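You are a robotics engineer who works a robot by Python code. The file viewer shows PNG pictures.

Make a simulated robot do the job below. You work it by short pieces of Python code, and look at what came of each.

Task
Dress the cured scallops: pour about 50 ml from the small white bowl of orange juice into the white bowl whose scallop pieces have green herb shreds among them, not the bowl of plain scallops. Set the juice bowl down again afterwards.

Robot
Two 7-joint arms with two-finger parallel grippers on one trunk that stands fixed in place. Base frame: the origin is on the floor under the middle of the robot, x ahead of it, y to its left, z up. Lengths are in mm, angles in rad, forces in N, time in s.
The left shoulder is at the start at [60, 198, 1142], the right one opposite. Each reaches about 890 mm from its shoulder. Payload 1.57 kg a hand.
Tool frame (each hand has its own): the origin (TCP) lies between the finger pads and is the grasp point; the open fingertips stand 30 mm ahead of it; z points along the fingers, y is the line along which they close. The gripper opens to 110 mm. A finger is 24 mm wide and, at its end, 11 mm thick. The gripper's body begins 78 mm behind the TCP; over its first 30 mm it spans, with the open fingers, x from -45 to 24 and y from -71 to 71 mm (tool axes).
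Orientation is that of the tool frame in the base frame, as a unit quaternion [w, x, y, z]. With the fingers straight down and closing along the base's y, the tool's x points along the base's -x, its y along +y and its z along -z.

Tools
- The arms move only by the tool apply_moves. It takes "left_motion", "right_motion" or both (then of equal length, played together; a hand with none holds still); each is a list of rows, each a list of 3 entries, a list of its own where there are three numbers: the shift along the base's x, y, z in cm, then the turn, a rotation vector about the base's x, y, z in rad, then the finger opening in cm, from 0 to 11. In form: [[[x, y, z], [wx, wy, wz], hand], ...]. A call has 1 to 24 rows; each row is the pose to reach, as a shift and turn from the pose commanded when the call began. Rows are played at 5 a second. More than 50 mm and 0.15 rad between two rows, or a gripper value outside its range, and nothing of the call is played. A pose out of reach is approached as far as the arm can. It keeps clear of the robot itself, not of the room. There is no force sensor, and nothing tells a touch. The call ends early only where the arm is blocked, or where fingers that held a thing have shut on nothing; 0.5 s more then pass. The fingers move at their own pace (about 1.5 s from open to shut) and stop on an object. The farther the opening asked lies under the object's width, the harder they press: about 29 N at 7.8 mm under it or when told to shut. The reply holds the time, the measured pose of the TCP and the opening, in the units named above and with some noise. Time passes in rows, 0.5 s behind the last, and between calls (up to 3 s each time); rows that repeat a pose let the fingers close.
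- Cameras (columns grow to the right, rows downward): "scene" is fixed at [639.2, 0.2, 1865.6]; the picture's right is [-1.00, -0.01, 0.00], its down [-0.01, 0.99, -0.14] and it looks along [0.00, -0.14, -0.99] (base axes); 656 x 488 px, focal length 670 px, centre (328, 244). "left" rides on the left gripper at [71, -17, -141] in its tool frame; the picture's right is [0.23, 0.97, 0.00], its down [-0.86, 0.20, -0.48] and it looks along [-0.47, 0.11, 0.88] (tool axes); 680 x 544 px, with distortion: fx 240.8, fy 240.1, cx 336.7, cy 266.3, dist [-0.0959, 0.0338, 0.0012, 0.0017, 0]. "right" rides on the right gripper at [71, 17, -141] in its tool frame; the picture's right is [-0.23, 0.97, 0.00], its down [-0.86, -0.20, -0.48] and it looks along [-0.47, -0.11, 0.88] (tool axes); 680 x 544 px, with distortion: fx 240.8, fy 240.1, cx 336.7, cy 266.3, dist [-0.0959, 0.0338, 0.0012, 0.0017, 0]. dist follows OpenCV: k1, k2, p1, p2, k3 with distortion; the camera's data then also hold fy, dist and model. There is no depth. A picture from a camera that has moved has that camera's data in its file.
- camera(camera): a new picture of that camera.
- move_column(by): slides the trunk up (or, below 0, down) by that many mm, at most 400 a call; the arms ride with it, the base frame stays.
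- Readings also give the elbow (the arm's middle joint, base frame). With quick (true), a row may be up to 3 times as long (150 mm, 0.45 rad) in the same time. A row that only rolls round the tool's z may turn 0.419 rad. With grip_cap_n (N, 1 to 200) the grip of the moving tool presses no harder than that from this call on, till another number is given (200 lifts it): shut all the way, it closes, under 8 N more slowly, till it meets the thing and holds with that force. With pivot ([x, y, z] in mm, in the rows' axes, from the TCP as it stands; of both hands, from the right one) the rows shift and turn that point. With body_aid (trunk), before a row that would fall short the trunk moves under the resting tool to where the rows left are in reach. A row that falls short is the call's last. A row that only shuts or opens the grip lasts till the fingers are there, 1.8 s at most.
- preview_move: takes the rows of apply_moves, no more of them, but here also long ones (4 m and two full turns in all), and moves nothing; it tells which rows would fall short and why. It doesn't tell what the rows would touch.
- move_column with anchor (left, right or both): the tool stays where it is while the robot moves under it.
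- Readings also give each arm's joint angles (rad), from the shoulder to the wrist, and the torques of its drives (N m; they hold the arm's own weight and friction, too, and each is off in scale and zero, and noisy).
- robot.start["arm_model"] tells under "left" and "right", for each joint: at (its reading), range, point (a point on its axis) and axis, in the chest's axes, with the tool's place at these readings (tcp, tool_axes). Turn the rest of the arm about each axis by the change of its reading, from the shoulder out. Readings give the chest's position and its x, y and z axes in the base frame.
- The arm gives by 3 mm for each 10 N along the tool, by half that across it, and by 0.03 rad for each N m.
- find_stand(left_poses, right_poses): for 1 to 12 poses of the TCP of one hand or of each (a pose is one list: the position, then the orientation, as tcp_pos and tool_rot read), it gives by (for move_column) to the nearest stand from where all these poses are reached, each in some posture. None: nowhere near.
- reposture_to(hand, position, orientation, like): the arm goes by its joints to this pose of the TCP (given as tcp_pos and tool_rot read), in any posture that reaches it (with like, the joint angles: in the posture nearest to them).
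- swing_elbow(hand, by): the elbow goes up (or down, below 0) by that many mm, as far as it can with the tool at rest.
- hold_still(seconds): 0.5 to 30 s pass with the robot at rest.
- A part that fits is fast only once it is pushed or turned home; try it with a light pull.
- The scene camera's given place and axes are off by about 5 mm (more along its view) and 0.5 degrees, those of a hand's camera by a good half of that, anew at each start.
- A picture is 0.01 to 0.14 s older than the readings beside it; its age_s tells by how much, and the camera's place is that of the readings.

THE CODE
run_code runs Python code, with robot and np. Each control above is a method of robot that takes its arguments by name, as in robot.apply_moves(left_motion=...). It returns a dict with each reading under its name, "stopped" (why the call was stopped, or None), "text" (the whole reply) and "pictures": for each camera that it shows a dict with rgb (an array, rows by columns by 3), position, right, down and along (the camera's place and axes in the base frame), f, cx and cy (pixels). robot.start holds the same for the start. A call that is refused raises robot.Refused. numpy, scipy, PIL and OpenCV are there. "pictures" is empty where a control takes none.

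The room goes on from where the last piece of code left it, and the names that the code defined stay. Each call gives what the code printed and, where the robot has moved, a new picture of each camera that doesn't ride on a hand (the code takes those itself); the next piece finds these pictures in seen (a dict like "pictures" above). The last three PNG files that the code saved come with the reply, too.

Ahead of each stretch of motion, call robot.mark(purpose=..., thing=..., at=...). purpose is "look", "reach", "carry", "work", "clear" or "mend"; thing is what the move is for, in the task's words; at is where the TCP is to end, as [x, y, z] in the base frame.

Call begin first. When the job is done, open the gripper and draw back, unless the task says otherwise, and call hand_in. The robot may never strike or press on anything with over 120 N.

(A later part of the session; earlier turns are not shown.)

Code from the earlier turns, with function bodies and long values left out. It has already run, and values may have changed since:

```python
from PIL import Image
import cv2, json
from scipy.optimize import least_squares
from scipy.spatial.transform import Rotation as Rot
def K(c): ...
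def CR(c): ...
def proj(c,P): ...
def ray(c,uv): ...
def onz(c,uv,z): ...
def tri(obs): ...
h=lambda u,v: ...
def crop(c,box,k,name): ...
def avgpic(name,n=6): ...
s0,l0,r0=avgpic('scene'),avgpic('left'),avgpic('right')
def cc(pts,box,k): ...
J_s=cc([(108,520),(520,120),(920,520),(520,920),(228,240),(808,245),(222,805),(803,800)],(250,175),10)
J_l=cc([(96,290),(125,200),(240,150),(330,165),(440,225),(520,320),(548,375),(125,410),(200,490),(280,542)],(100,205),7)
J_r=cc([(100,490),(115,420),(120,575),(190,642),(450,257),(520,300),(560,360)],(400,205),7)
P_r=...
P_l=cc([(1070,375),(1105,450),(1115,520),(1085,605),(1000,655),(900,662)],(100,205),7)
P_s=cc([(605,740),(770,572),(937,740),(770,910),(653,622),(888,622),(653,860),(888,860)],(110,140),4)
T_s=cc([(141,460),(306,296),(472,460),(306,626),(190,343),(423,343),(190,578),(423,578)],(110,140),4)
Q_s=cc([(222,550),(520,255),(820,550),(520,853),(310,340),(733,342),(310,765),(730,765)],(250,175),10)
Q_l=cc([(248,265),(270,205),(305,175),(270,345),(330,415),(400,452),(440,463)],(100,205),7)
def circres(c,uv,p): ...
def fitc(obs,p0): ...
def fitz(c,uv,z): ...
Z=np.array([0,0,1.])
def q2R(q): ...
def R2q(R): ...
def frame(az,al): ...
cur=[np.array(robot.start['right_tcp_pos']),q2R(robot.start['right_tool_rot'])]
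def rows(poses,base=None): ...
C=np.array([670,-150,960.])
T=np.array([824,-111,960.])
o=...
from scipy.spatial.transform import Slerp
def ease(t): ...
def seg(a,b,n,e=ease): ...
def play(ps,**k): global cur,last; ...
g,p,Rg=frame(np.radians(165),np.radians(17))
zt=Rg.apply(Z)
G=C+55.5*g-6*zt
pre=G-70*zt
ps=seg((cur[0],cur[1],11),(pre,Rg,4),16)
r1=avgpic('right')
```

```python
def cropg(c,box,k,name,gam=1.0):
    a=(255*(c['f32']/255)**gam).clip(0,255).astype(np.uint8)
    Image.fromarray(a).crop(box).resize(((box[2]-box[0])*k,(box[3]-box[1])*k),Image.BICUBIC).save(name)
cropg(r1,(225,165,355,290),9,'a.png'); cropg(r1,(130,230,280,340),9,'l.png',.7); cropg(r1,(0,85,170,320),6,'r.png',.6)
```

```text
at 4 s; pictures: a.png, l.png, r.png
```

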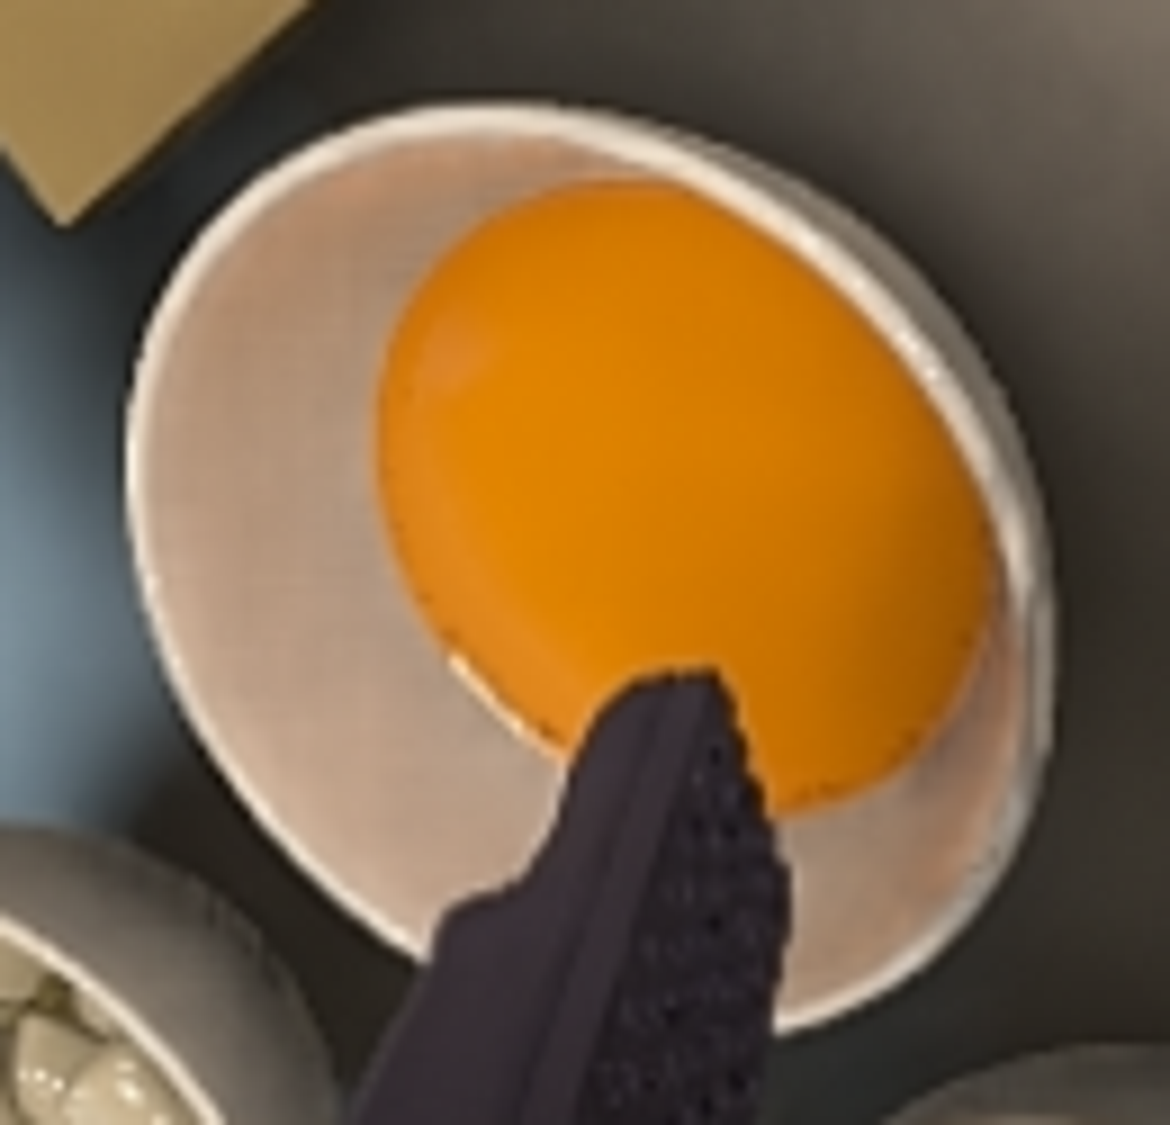

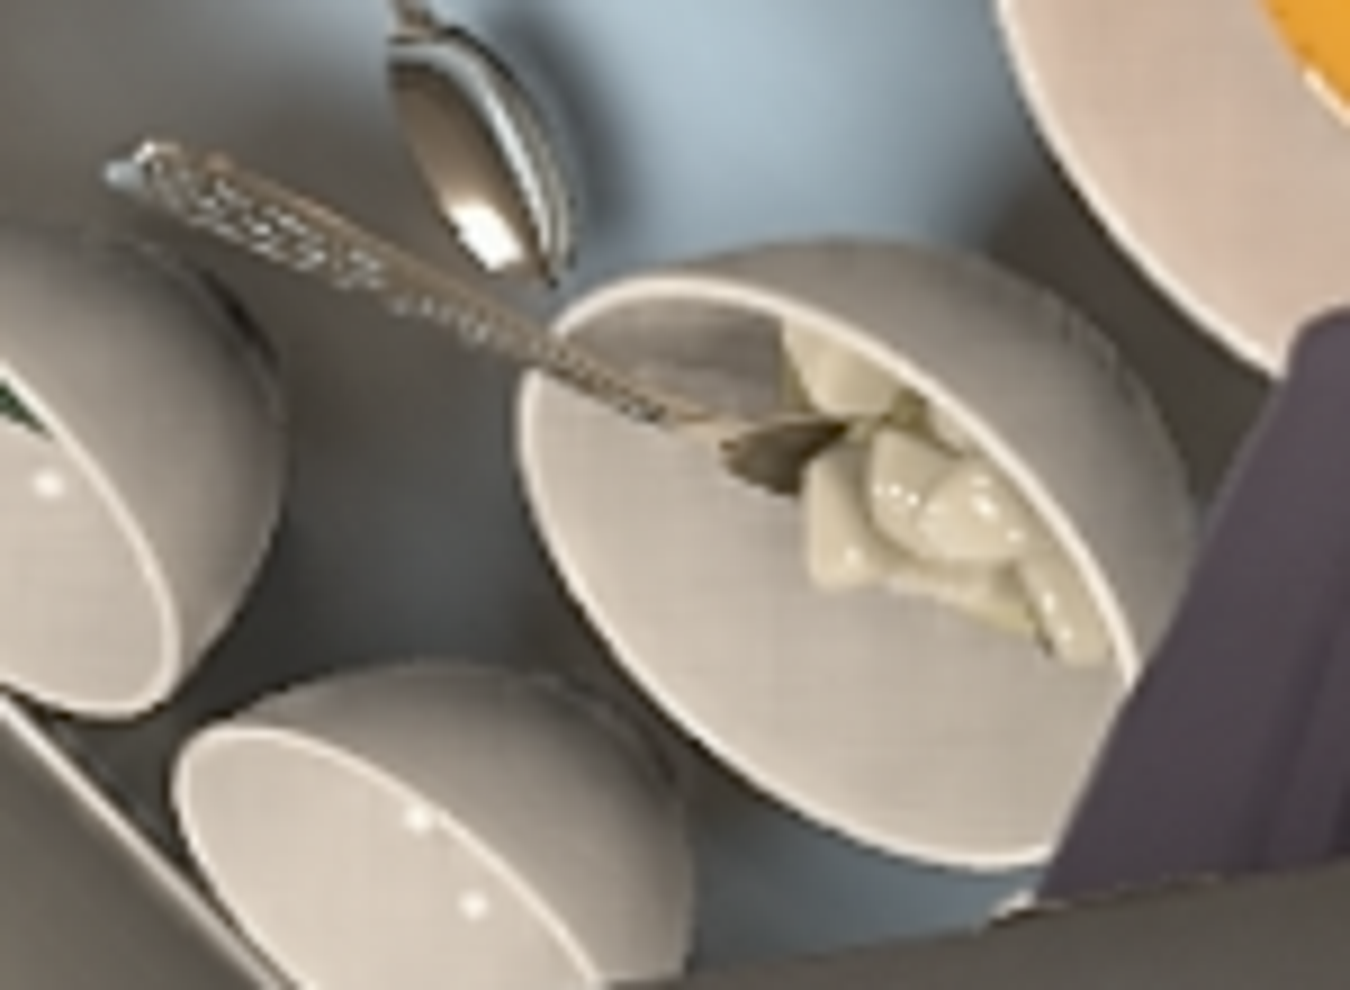

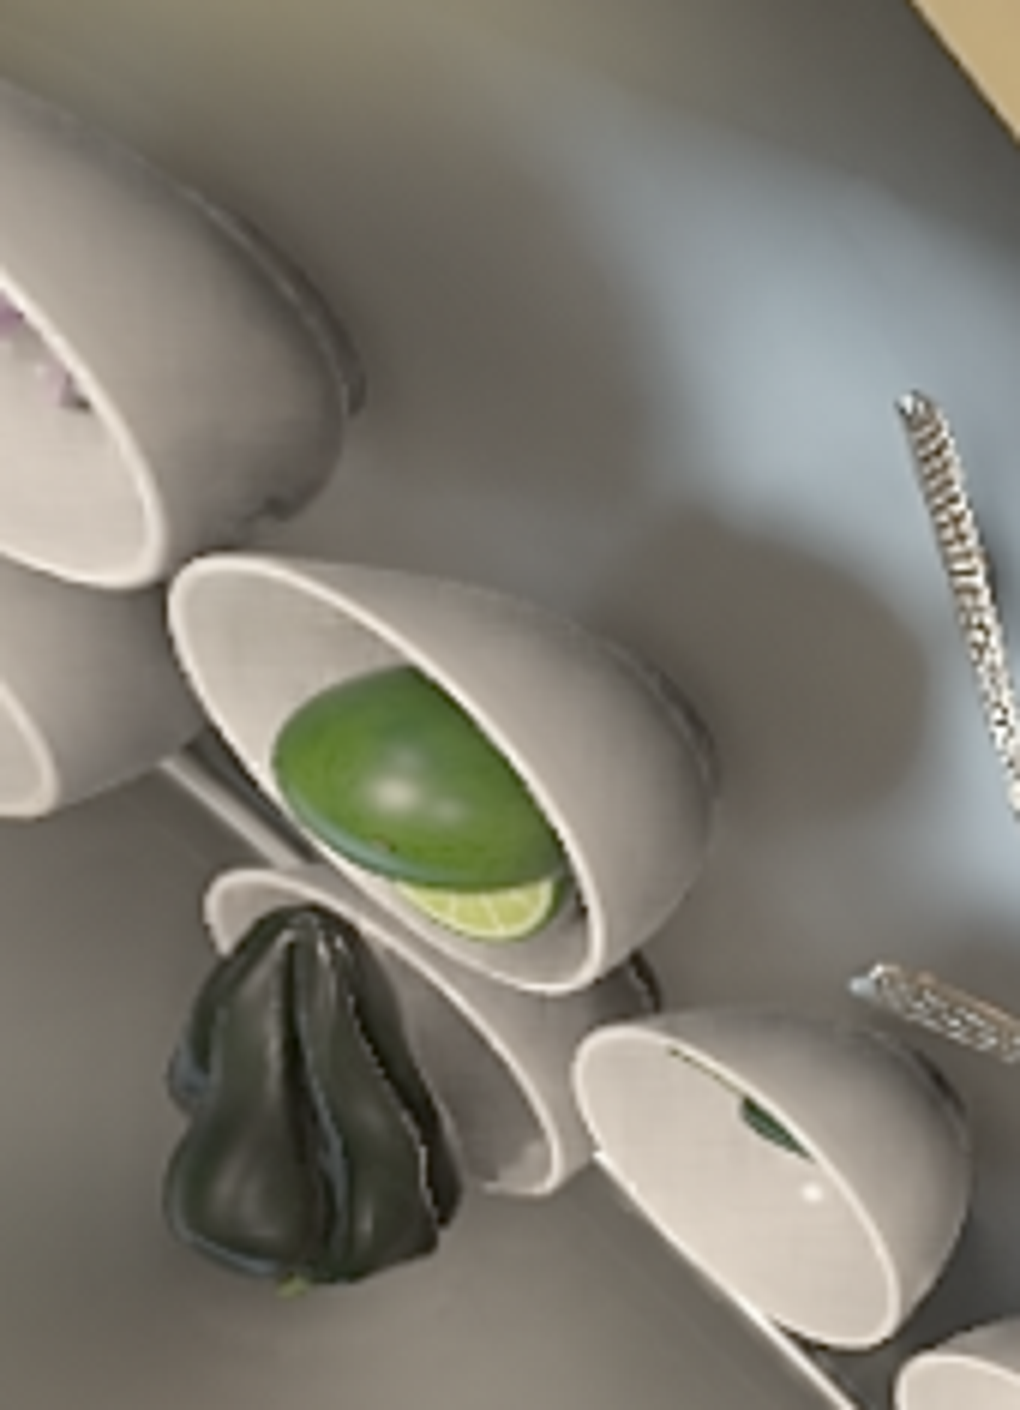

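```python
from scipy.ndimage import map_coordinates, gaussian_filter1d
J_1=cc([(137,460),(165,320),(250,200),(370,135),(480,116),(620,142),(800,240),(930,375),(1010,540),(1030,720),(995,860),(900,975),(800,1020),(400,940),(290,840),(180,660)],(225,165),9)
Q_1=cc([(372,440),(395,320),(470,228),(580,182),(660,178),(400,575),(455,665),(540,745),(810,817),(900,775),(975,675),(1000,585)],(225,165),9)
T_1=cc([(527,420),(590,308),(680,285),(780,305),(920,385),(1050,515),(1125,660),(1000,860),(880,832),(760,765),(640,660),(555,530)],(130,230),9)
H_1=cc([(180,780),(240,735),(340,755),(450,825),(550,925),(300,970),(215,870)],(130,230),9)
C_1=cc([(578,1075),(615,1030),(700,1052),(790,1125),(865,1220),(895,1300),(860,1343),(780,1315),(680,1240),(605,1150)],(0,85),6)
Li_1=cc([(175,600),(220,560),(300,582),(420,670),(520,785),(585,895),(595,960),(550,990),(470,965),(350,880),(260,780),(195,675)],(0,85),6)
def circpts(u,v,r,n=16): a=np.arange(n)*2*np.pi/n; return np.c_[u+r*np.cos(a),v+r*np.sin(a)]
def ring(pp,n=72,a0=0,a1=2*np.pi):
    a=np.linspace(a0,a1,n,endpoint=False); return np.c_[pp[0]+pp[3]*np.cos(a),pp[1]+pp[3]*np.sin(a),np.full(n,pp[2])]
def samp(img,uv): return map_coordinates(img,[uv[...,1],uv[...,0]],order=3,mode='nearest')
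def refine(c,uv,w=2.0,cen=None):
    img=c['f32'][...,2]; cen=uv.mean(0) if cen is None else cen; out=[]
    for q in uv:
        n=(q-cen)/np.linalg.norm(q-cen); t=np.arange(-w,w+.01,.1); v=samp(img,q+t[:,None]*n); i=v.argmax()
        if 0<i<len(t)-1 and q[0]>2: out.append(q+t[i]*n)
    return np.array(out)
H_s=refine(s0,circpts(39,283,41.5),3);C_s=refine(s0,circpts(35,193,40.5),3);Li_s=refine(s0,circpts(58,107,40),3)
OB={'J':[('s',s0,J_s),('l',l0,J_l),('r',r0,J_r),('r',r1,J_1)],'P':[('s',s0,P_s),('l',l0,P_l),('r',r0,P_r)],'T':[('s',s0,T_s),('r',r1,T_1)],
'H':[('s',s0,H_s),('r',r1,H_1)],'C':[('s',s0,C_s),('r',r1,C_1)],'Li':[('s',s0,Li_s),('r',r1,Li_1)],'Q':[('s',s0,Q_s),('l',l0,Q_l),('r',r1,Q_1)]}
PT=[[('s',s0,(362.7,174)),('l',l0,h(216,378)),('r',r0,h(768,449)),('r',r1,h(668,200))],[('s',s0,(253.3,182.5)),('r',r0,h(806,594)),('r',r1,(231.7,189.8))]]
def adj(c,e):
    c2=dict(c); M=CR(c); c2['position']=c['position']+e[:3]@M
    M2=Rot.from_rotvec(e[3:6]).as_matrix()@M; c2['right'],c2['down'],c2['along']=M2; return c2
def pixres(c,uv,pp):
    X=onz(c,uv,pp[2]); d=X[:,:2]-pp[:2]; a=np.arctan2(d[:,1],d[:,0])
    f=lambda a:proj(c,np.c_[pp[0]+pp[3]*np.cos(a),pp[1]+pp[3]*np.sin(a),np.full(len(a),pp[2])])
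    u=f(a); t=f(a+.01)-u; t/=np.linalg.norm(t,axis=1)[:,None]; e=uv-u
    return e[:,0]*t[:,1]-e[:,1]*t[:,0]
names=list(OB)
def res(x):
    E={'s':x[:6],'l':x[6:12],'r':x[12:18]}; o=[]
    B=x[18:18+4*len(names)].reshape(-1,4)
    for n,pp in zip(names,B):
        for k,c,uv in OB[n]: o.append(pixres(adj(c,E[k]),uv,pp)/.4)
    for ob,P in zip(PT,x[18+4*len(names):].reshape(-1,3)):
        for k,c,uv in ob: o.append((proj(adj(c,E[k]),P)[0]-uv)/.7)
    o+= [E['s']/[4,4,7,.007,.007,.007],E['l']/[2,2,3,.004,.004,.004],E['r']/[2,2,3,.004,.004,.004],(B[0,:2]-B[-1,:2])/.1]
    return np.concatenate(o)
x0=np.r_[np.zeros(18),np.concatenate([np.insert(fitz(s0,OB[n][0][2],960),2,960 if n!='Q' else 923) for n in names]),585,-237,906,749,-219,906]
o=least_squares(res,x0,loss='soft_l1',x_scale='jac'); x=o.x; sd=np.sqrt(np.diag(np.linalg.inv(o.jac.T@o.jac)))
np.set_printoptions(suppress=True,linewidth=160)
print(x[:18].reshape(3,6).round(4),np.std(o.fun))
E={'s':x[:6],'l':x[6:12],'r':x[12:18]}; B=dict(zip(names,x[18:46].reshape(-1,4)))
for n,q in zip(names,sd[18:46].reshape(-1,4)): print(n,B[n].round(1),q.round(1))
print(x[46:].round(1))
print('spoon end',tri([(adj(s0,E['s']),(176.5,172)),(adj(r1,E['r']),(143.5,247.3))]))
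print('spoon2 end',tri([(adj(s0,E['s']),(193,119)),(adj(r1,E['r']),(151,150.3))]))
```

```text
code8:42: RuntimeWarning: invalid value encountered in sqrt
  o=least_squares(res,x0,loss='soft_l1',x_scale='jac'); x=o.x; sd=np.sqrt(np.diag(np.linalg.inv(o.jac.T@o.jac)))
[[  1.2113   0.3117 -11.6463  -0.0006  -0.0093   0.0038]
 [ -0.3725   0.3289   2.4722  -0.0015  -0.0005   0.0008]
 [  2.7545  -1.3979  -3.1052  -0.0004   0.0054   0.0045]] 22.94438938064269
J [ 668.  -148.   963.2   56.3] [1.7 1.1 3.5 0.4]
P [664.1 -13.3 962.5  56.3] [1.9 1.4 3.7 0.4]
T [ 824.6 -107.   963.1   56.5] [2.7 1.8 3.6 0.4]
H [-703094.   -61454.2     968.2  706766.1] [nan nan nan nan]
C [-511253.8  -44035.4     971.6  514141.2] [nan nan nan nan]
Li [1013.6 -315.4  966.2   56.4] [4.2 3.  4.  0.5]
Q [ 668.  -148.   931.6   42.9] [1.8 1.1 3.6 0.3]
[ 579.9 -235.8  913.8  740.4 -219.2  916.5]
spoon end (array([ 834.55661816, -212.91470115,  999.31853683]), [array([0. , 0.4]), array([-0.4, -0.3])])
spoon2 end (array([ 833.84511886, -319.14706228,  907.15216935]), [array([ 0.2, -1. ]), array([0.9, 1. ])])
at 4 s; pictures: none, as the robot has not moved
```

```python
def fitz(c,uv,z):
    X=onz(c,uv,z).mean(0); o=least_squares(lambda p:circres(c,uv,[p[0],p[1],z,p[2]]),[X[0],X[1],55]); return o.x.round(1)
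for n in ['J','P','T','H','C','Li']:
    new=[]
    for k,c,uv in OB[n]:
        pp=np.insert(fitz(adj(s0,E['s']),OB[n][0][2],963),2,963)
        new.append((k,c,refine(c,uv,1.2,proj(adj(c,E[k]),pp[:3])[0])))
    OB[n]=new
x0=np.r_[np.zeros(18),np.concatenate([np.insert(fitz(s0,OB[n][0][2],960),2,960 if n!='Q' else 923) for n in names]),585,-237,906,749,-219,906]
def res2(x):
    Bx=x[18:46].reshape(-1,4); return np.r_[res(x),(Bx[1:6,2]-Bx[0,2])/.5]
o=least_squares(res2,x0,loss='soft_l1',x_scale='jac'); x=o.x; sd=np.sqrt(np.diag(np.linalg.inv(o.jac.T@o.jac)))
print(x[:18].reshape(3,6).round(4),np.std(o.fun))
E={'s':x[:6],'l':x[6:12],'r':x[12:18]}; B=dict(zip(names,x[18:46].reshape(-1,4)))
for n,q in zip(names,sd[18:46].reshape(-1,4)): print(n,B[n].round(1),q.round(1))
print(x[46:].round(1))
print('spoon end',tri([(adj(s0,E['s']),(176.5,172)),(adj(r1,E['r']),(143.5,247.3))]))
print('spoon2 end',tri([(adj(s0,E['s']),(193,119)),(adj(r1,E['r']),(151,150.3))]))
SIL=[('J','r',r1,cc([(700,135),(800,180),(900,262),(980,370),(1035,500),(1057,620)],(225,165),9)),
('T','r',r1,cc([(740,255),(800,240),(870,236),(950,250),(1020,282),(1090,335),(1150,410),(1190,490)],(130,230),9)),
('H','r',r1,cc([(270,695),(340,668),(420,660),(500,663),(570,675),(620,705),(670,765),(690,850),(692,930)],(130,230),9)),
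('C','r',r1,cc([(200,270),(260,330),(287,410),(280,500),(245,590)],(130,230),9)),
('Li','r',r1,cc([(330,562),(420,575),(500,598),(570,622),(640,660),(695,715),(716,770),(705,840),(670,900),(630,950)],(0,85),6)),
('J','l',l0,cc([(340,140),(420,160),(500,203),(560,265),(592,330)],(100,205),7)),
('P','r',r0,cc([(622,340),(640,270),(700,190),(780,130),(860,105)],(400,205),7))]
def plotprof(curves,name='a.png',extra=[]):
    im=np.full((1100,1000,3),255,np.uint8); f=lambda r,z:np.c_[50+14*np.asarray(r),60-14*np.asarray(z)].round().astype(np.int32)
    for v in range(0,75,5):
        cv2.polylines(im,[f([v,v],[0,-70])],False,(220,220,220));cv2.polylines(im,[f([0,65],[-v,-v])],False,(220,220,220))
        cv2.putText(im,str(v),(40+14*v,45),0,.5,(0,0,0));cv2.putText(im,str(-v),(10,65+14*v),0,.5,(0,0,0))
    for r_,z_,col in curves: cv2.polylines(im,[f(r_,z_)],False,col,1,cv2.LINE_AA)
    for r_,z_,col in extra:
        for q in f(r_,z_): cv2.circle(im,tuple(int(a) for a in q),3,col,-1)
    Image.fromarray(im).save(name)
cols=[(255,0,0),(0,150,0),(0,0,255),(0,170,170),(170,0,170),(255,130,0),(90,90,90)]
cv=[]
for (n,k,c,uv),col in zip(SIL,cols):
    for q in uv:
        zz=np.linspace(0,-70,71); X=np.array([onz(adj(c,E[k]),q,B[n][2]+z)[0] for z in zz]); cv.append((np.hypot(*(X[:,:2]-B[n][:2]).T),zz,col))
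plotprof(cv,extra=[([B['Q'][3],B['J'][3]],[B['Q'][2]-B['J'][2],0],(0,0,0))])
```

```text
[[ 1.6628  0.457  -4.5272 -0.0013 -0.0085  0.0031]
 [-0.1772  0.7317  1.036  -0.0006 -0.0016  0.0001]
 [ 1.0994 -2.293  -1.5275  0.0003  0.002   0.0006]] 0.4764146240725495
J [ 668.2 -148.7  962.6   56.1] [1.4 0.8 2.8 0.3]
P [664.1 -14.3 962.6  56. ] [1.4 1.2 2.9 0.3]
T [ 823.6 -108.   962.5   56.1] [2.1 1.3 2.8 0.3]
H [1022.5  -66.8  962.8   56.3] [3.2 1.9 2.9 0.4]
C [1037.3 -191.3  962.7   56.1] [3.3 1.8 2.9 0.4]
Li [1012.7 -316.1  962.5   56.2] [3.2 1.9 2.9 0.4]
Q [ 668.2 -148.7  931.4   42.6] [1.4 0.8 3.  0.3]
[ 580.3 -235.7  913.9  740.1 -219.4  915.6]
spoon end (array([ 833.68143225, -213.33936781,  997.78382123]), [array([0. , 0.3]), array([-0.3, -0.2])])
spoon2 end (array([ 833.1990073 , -319.08144086,  905.33256269]), [array([ 0.1, -0.9]), array([0.8, 0.9])])
at 4 s; pictures: a.png
```

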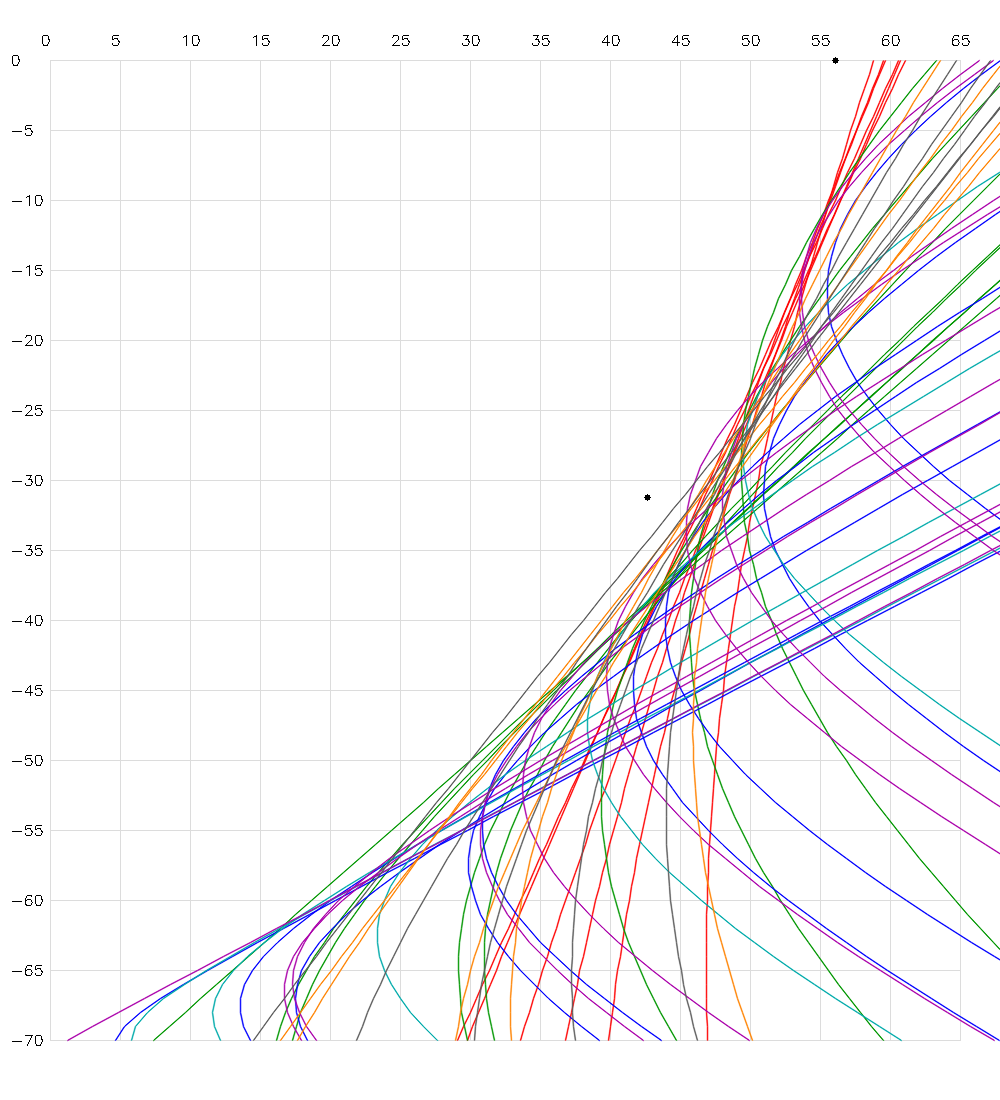

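```python
C=B['J'][:3].copy(); T=B['T'][:3].copy()
g,p,Rg=frame(np.radians(165),np.radians(18)); zt=Rg.apply(Z)
G=C+56.5*g-5*zt
ps=seg((cur[0],cur[1],4),(G,Rg,2.6),7)+[(G,Rg,0)]
robot.mark(purpose='reach',thing='small white bowl of orange juice',at=G.round().tolist())
play(ps)
r2=avgpic('right'); st2=last
crop(r2,(150,100,450,340),4,'r.png')
```

```text
stopped None t 6.6 pos [611.9, -132.2, 970.3] aim [ 612.1 -133.7  967.3] roterr [ 0.07 -0.3   0.29] gap 5.7
[-0.641, 0.724, -0.583, 1.663, -0.175, 0.62, -1.009] [-5.01, -12.6, -0.64, -5.07, -0.13, 0.2, -0.01] [253.8, -159.1, 1381.3] [1.8, 0.1, 1142.2]
at 7 s; pictures: scene, r.png
```

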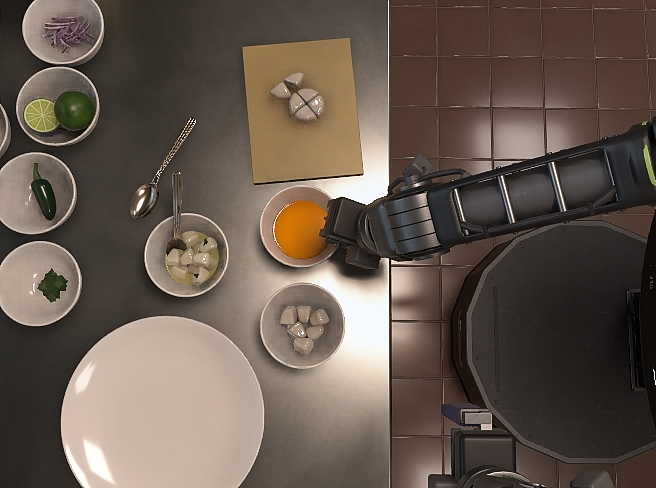

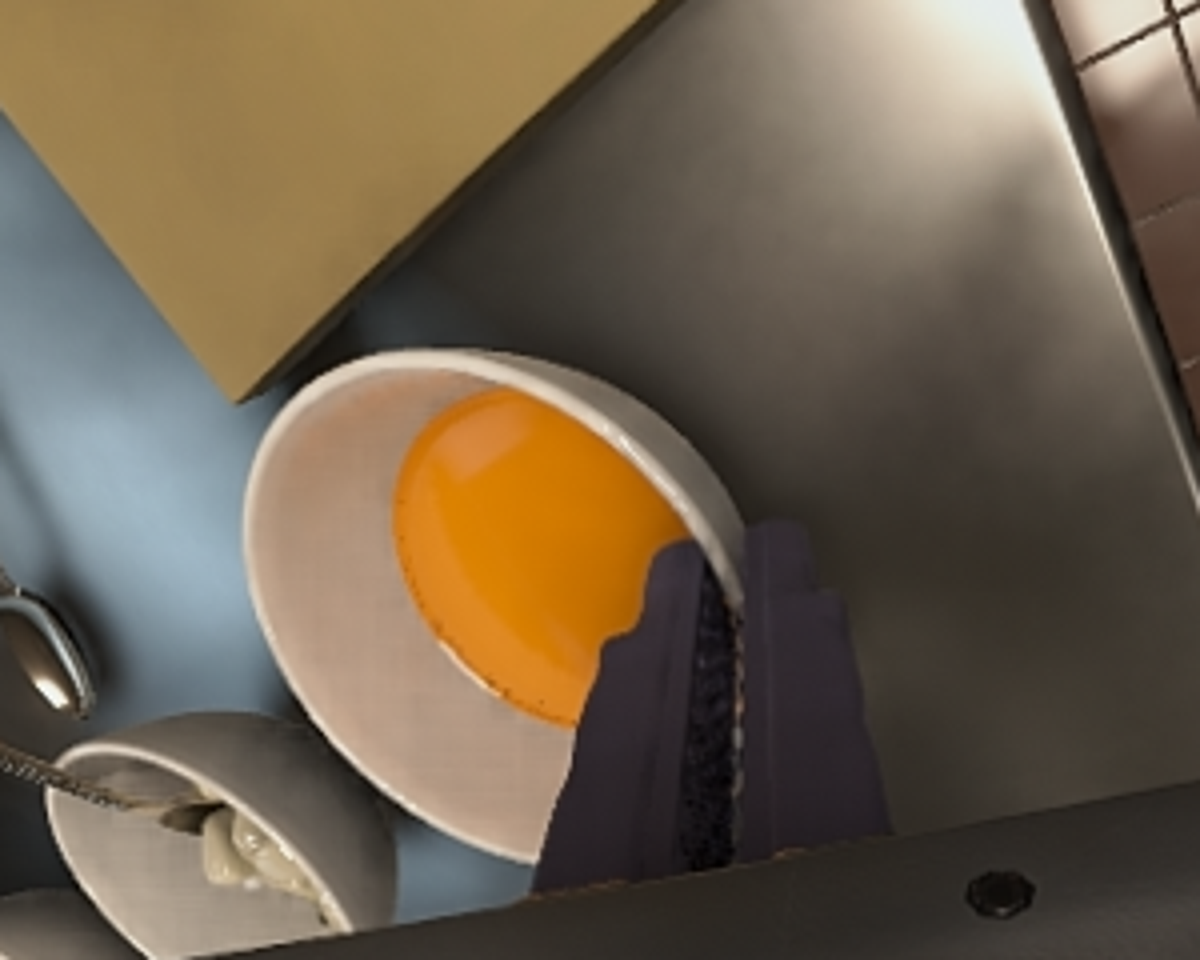

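```python
s2=avgpic('scene'); l2=avgpic('left')
def ring3(c0,n,r,a):
    n=n/np.linalg.norm(n); u=g-n*(g@n); u/=np.linalg.norm(u); v=np.cross(n,u); return c0+r*(np.cos(a)[:,None]*u+np.sin(a)[:,None]*v)
def res3(c,uv,c0,n,r):
    n=n/np.linalg.norm(n); u=g-n*(g@n); u/=np.linalg.norm(u); v=np.cross(n,u)
    d=ray(c,uv); X=c['position']+d*(((c0-c['position'])@n)/(d@n))[:,None]-c0; a=np.arctan2(X@v,X@u)
    U=proj(c,ring3(c0,n,r,a)); t=proj(c,ring3(c0,n,r,a+.01))-U; t/=np.linalg.norm(t,axis=1)[:,None]; e=uv-U
    return e[:,0]*t[:,1]-e[:,1]*t[:,0]
cropg(r2,(200,175,350,325),8,'r.png'); cropg(s2,(250,175,355,280),10,'a.png'); cropg(l2,(100,205,280,315),7,'l.png')
```

```text
at 7 s; pictures: r.png, a.png, l.png
```

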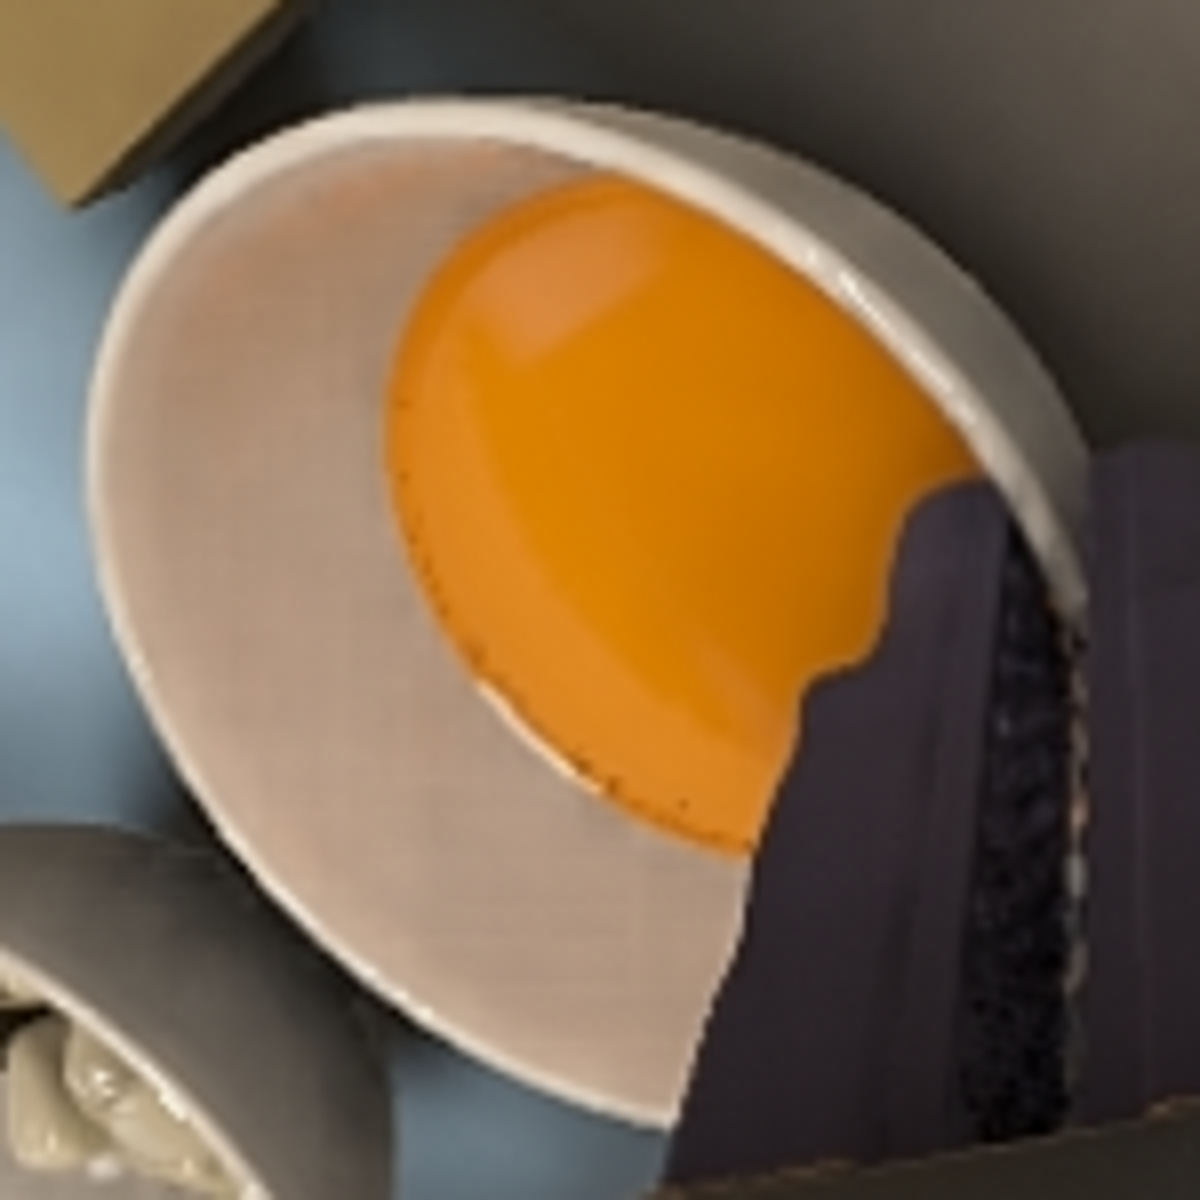

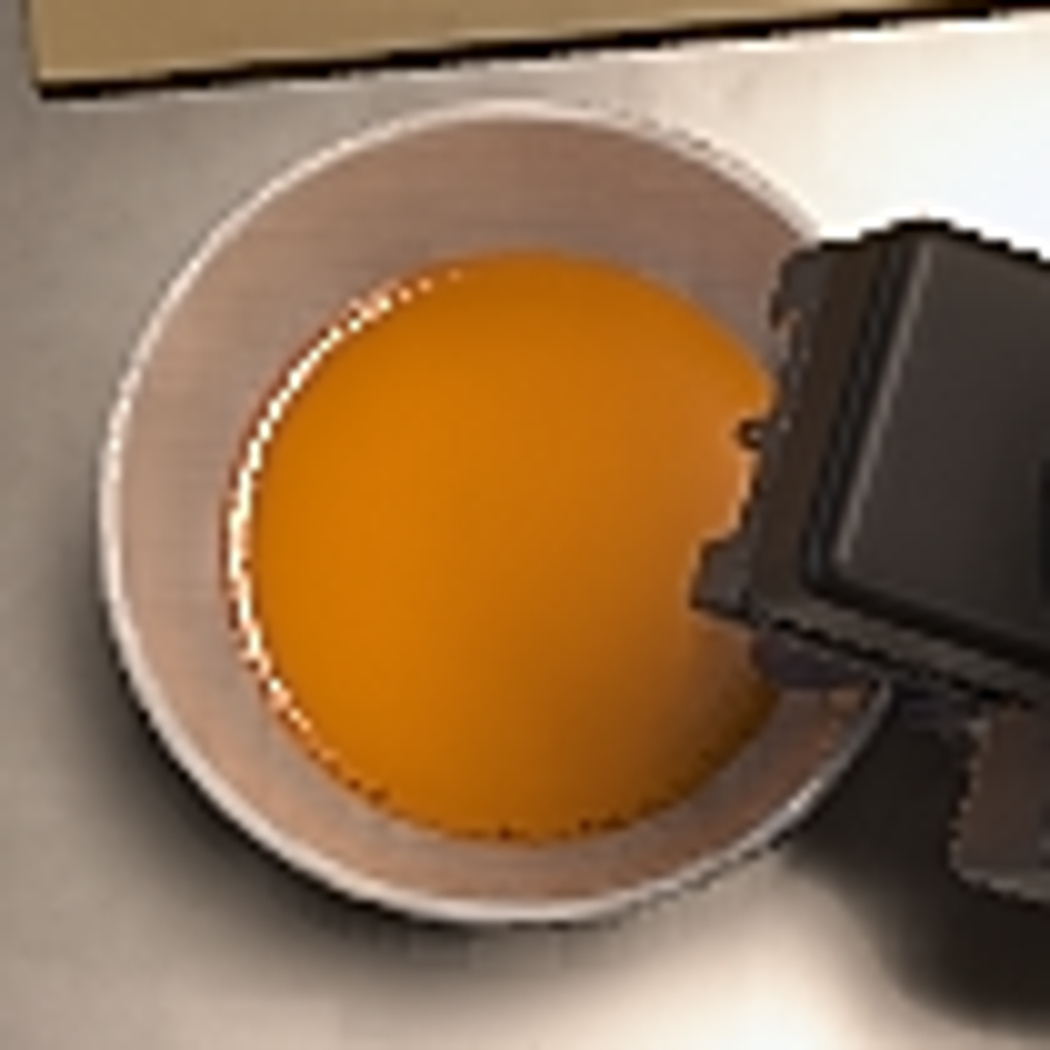

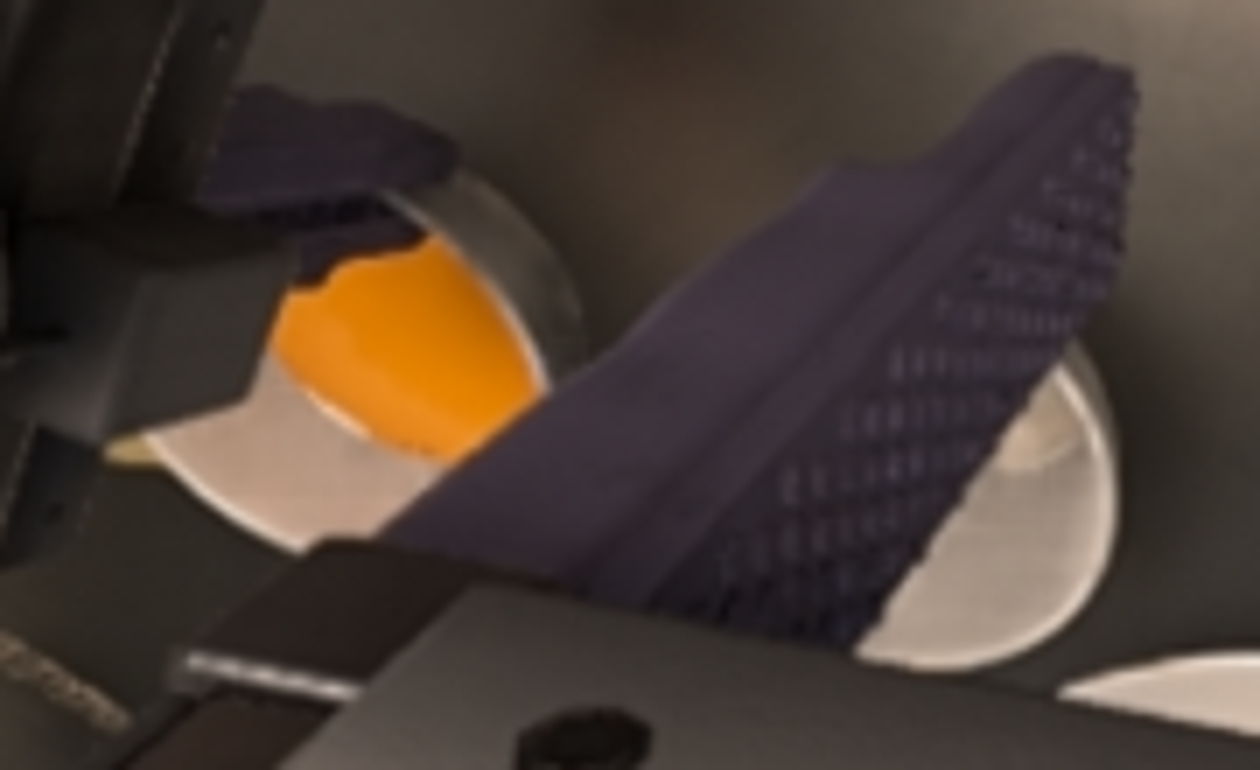

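```python
J_2=cc([(97,470),(120,340),(200,215),(320,138),(450,115),(580,135),(700,185),(830,275),(950,395),(1040,530),(115,620),(175,750),(270,885),(400,1005),(540,1085),(650,1120)],(200,175),8)
def juice_edge(c,seed,excl=None,step=3):
    f=c['f32']; m=((f[...,0]-f[...,2])/(f[...,0]+10))
    M=((m>.62)&(f[...,0]>80)).astype(np.uint8); n,lab=cv2.connectedComponents(M); M=(lab==lab[int(seed[1]),int(seed[0])]).astype(np.uint8)
    ct=max(cv2.findContours(M,cv2.RETR_EXTERNAL,cv2.CHAIN_APPROX_NONE)[0],key=len)[:,0].astype(float)
    ct=gaussian_filter1d(ct,2.5,axis=0,mode='wrap'); t=np.roll(ct,-1,0)-np.roll(ct,1,0); nr=np.c_[-t[:,1],t[:,0]]; nr/=np.linalg.norm(nr,axis=1)[:,None]
    if np.mean(np.sum(nr*(ct-ct.mean(0)),1))<0: nr=-nr
    d=f[...,0]-f[...,2]; out=[]
    for q,n_ in zip(ct[::step],nr[::step]):
        tt=np.arange(-3,4.01,.1); P=q+tt[:,None]*n_; v=samp(d,P); b=samp(f[...,2],P); rr=samp(f[...,0],P)
        if rr[-1]<95 or b.max()>b[-1]+22: continue
        mid=(v[0]+v[-1])/2; i=np.where(v>mid)[0]
        if len(i): out.append(P[i[-1]]+.05*n_)
    return np.array(out)
def over(c,box,k,name,sets,gam=1):
    a=(255*(c['f32']/255)**gam).clip(0,255).astype(np.uint8)
    im=np.array(Image.fromarray(a).crop(box).resize(((box[2]-box[0])*k,(box[3]-box[1])*k),Image.BICUBIC))
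    for uv,col in sets:
        for q in (np.array(uv)-box[:2]+.5)*k-.5: cv2.circle(im,(int(round(q[0])),int(round(q[1]))),2,col,-1)
    Image.fromarray(im).save(name)
Q_2=juice_edge(r2,(280,235)); Q_2=Q_2[(Q_2[:,0]<270)|((Q_2[:,1]>270)&(Q_2[:,0]<291))]
ra=adj(r2,E['r']); sa=adj(s2,E['s'])
Js2=refine(s2,proj(sa,ring3(C+[0,-1,0],Z,56,np.linspace(1.1,5.4,20))),2.5,proj(sa,C)[0])
o=least_squares(lambda x:np.r_[res3(ra,J_2,x[:3],np.r_[x[3:5],1],56.1),res3(sa,Js2,x[:3],np.r_[x[3:5],1],56.1)],np.r_[C,0,0]);print(o.x.round(3),o.fun.round(1))
o=least_squares(lambda x:res3(ra,J_2,x[:3],np.r_[x[3:5],1],56.1),np.r_[C,0,0]);print(o.x.round(3),o.fun.round(1)); x2=o.x
n2=np.r_[x2[3:5],1]
o=least_squares(lambda y:res3(ra,Q_2,x2[:3]+y[0]*n2,Z,y[1]),[-31,42]);print(o.x.round(2),o.fun.round(1))
over(r2,(200,175,350,325),8,'r.png',[(Q_2,(0,0,255)),(proj(ra,ring3(x2[:3],n2,56.1,np.linspace(0,6.28,80))),(255,0,0))])
prof=np.array([(0,54.5),(-10,51.9),(-20,48.2),(-31.2,42.6),(-40,36),(-45,30.5),(-49,25)])
def vox(prof,d=.75):
    xs=np.arange(-57,57,d)+d/2; zs=-np.arange(0,60,d)-d/2; X,Y,Zz=np.meshgrid(xs,xs,zs,indexing='ij')
    m=np.hypot(X,Y)<np.interp(Zz,prof[::-1,0],prof[::-1,1],left=0); return X[m],Zz[m],d**3/1000
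vx,vz,dv=vox(prof); print('V0',(vz<-31.2).sum()*dv,'cap',len(vz)*dv)
for th in range(26,72,2):
    t=np.radians(th); print(th,round(((vz*np.cos(t)-(vx-54.5)*np.sin(t))<0).sum()*dv,1),end='; ')
```

```text
[ 667.053 -148.819  965.004    0.014   -0.022] [ 0.5  1.3  1.9  1.1  0.2 -0.1 -0.1  0.2  0.1 -0.2 -0.6 -0.2 -0.2 -0.2  0.1  0.5 -1.4 -1.9 -2.  -0.5 -0.5 -0.5 -0.7 -0.7 -0.6 -0.5 -0.6 -0.2 -0.3 -0.3 -0.2
  0.3  0.5  0.6  0.6 -1.3]
[ 670.139 -148.4    961.475   -0.017   -0.033] [-0.1  0.2  0.4 -0.  -0.4 -0.3  0.   0.5  0.2 -0.4 -0.6  0.1  0.2  0.1  0.  -0. ]
[-32.93  43.36] [-0.1  0.1  0.1  0.1 -0.1  0.   0.   0.   0.1 -0.  -0.1 -0.1  0.  -0.2 -0.1 -0.1 -0.1 -0.   0.  -0.  -0.  -0.   0.   0.9  0.2 -0.1 -0.2 -0.2 -0.1 -0.1]
V0 67.68225 cap 309.6478125
26 114.3; 28 102.5; 30 91.2; 32 80.7; 34 70.7; 36 61.7; 38 53.5; 40 46.2; 42 39.7; 44 33.8; 46 28.6; 48 23.8; 50 19.6; 52 15.8; 54 12.5; 56 9.5; 58 7.1; 60 5.0; 62 3.3; 64 2.1; 66 1.1; 68 0.6; 70 0.2;
at 7 s; pictures: r.png
```

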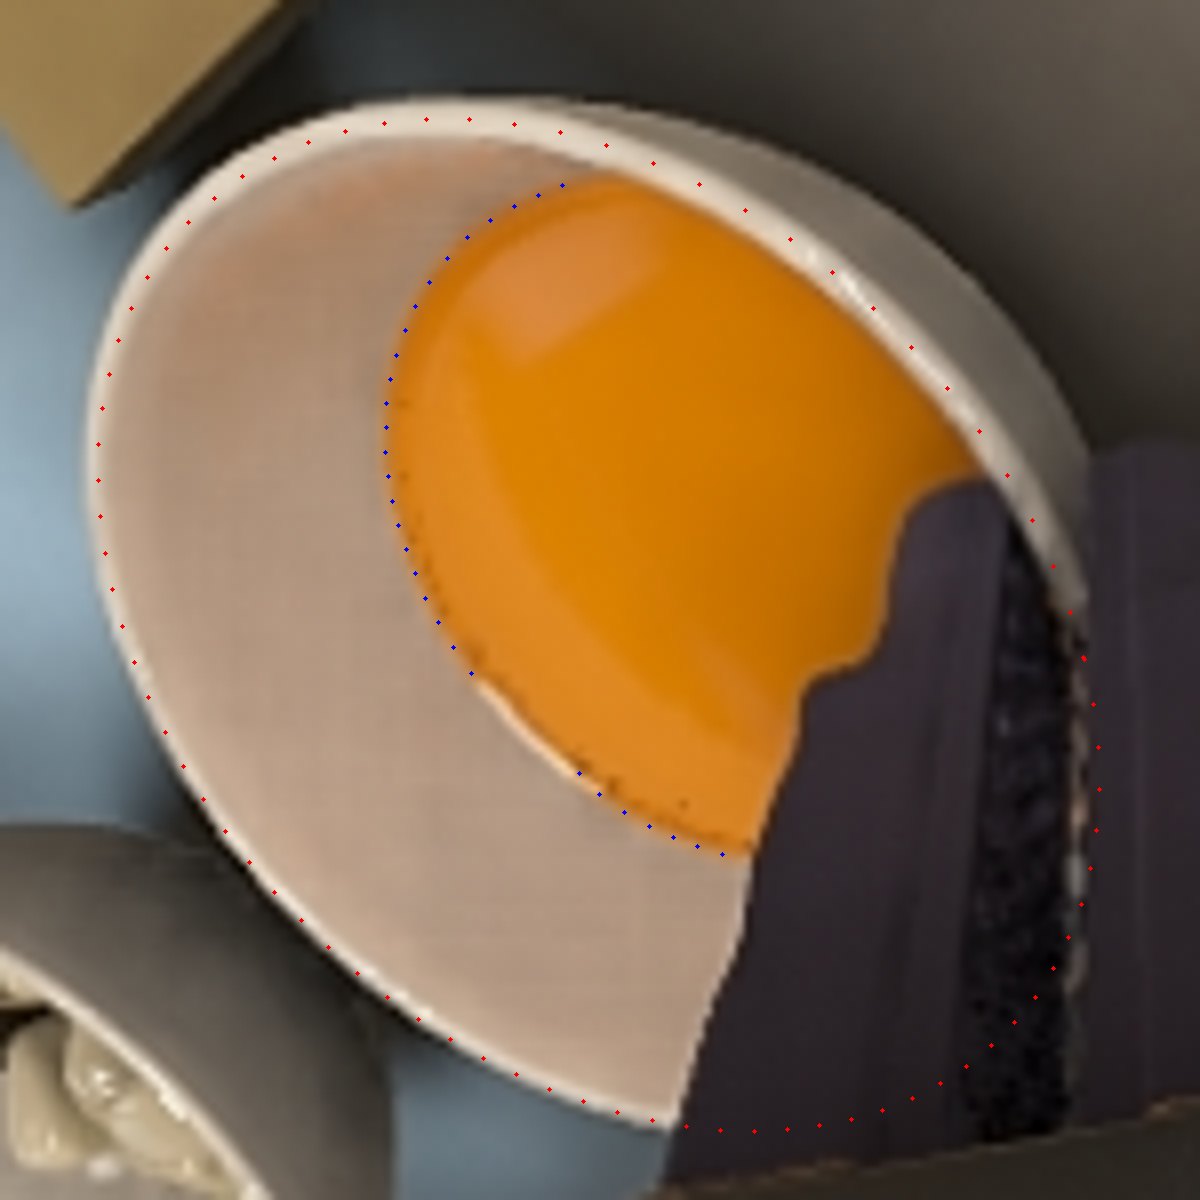

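```python
lip0=C+56*p; ax=np.cross(Z,p)
def tilt(th,Lp):
    Rt=Rot.from_rotvec(ax*np.radians(th)); return Lp+Rt.apply(G-lip0),Rt*Rg,0
Lp=T-12*p+8*g
up=G+np.array([12,8,76.])
ps=[(G+np.array([12*t**3,8*t**3,76*t]),Rg,0) for t in ease(np.arange(1,9)/8)]
print(robot.preview_move(right_motion=rows([ps[-1],tilt(8,(Lp+lip0)/2+74*Z),tilt(22,Lp+58*Z),tilt(28,Lp+50*Z),tilt(35,Lp+41*Z),tilt(45,Lp+31*Z),tilt(58,Lp+25*Z)]))['text'])
robot.mark(purpose='carry',thing='small white bowl of orange juice',at=tilt(26,Lp+52*Z)[0].round().tolist())
play(ps)
r3=avgpic('right'); s3=avgpic('scene'); l3=avgpic('left'); st3=last
over(r3,(200,175,350,325),8,'r.png',[(Q_2,(0,0,255)),(J_2,(255,0,0))]); cropg(l3,(70,205,250,335),7,'l.png',.7)
```

```text
every row is in reach
stopped None t 8.5 pos [623.3, -123.8, 1044.7] aim [ 624.1 -125.7 1043.3] roterr [0.37 0.48 0.08] gap 5.7
[-0.667, 0.654, -0.569, 1.522, -0.185, 0.84, -1.021] [-5.22, -14.47, -0.06, -8.15, -0.39, -0.59, -0.12] [240.9, -167.0, 1394.3] [2.0, 0.0, 1142.2]
at 9 s; pictures: scene, r.png, l.png
```

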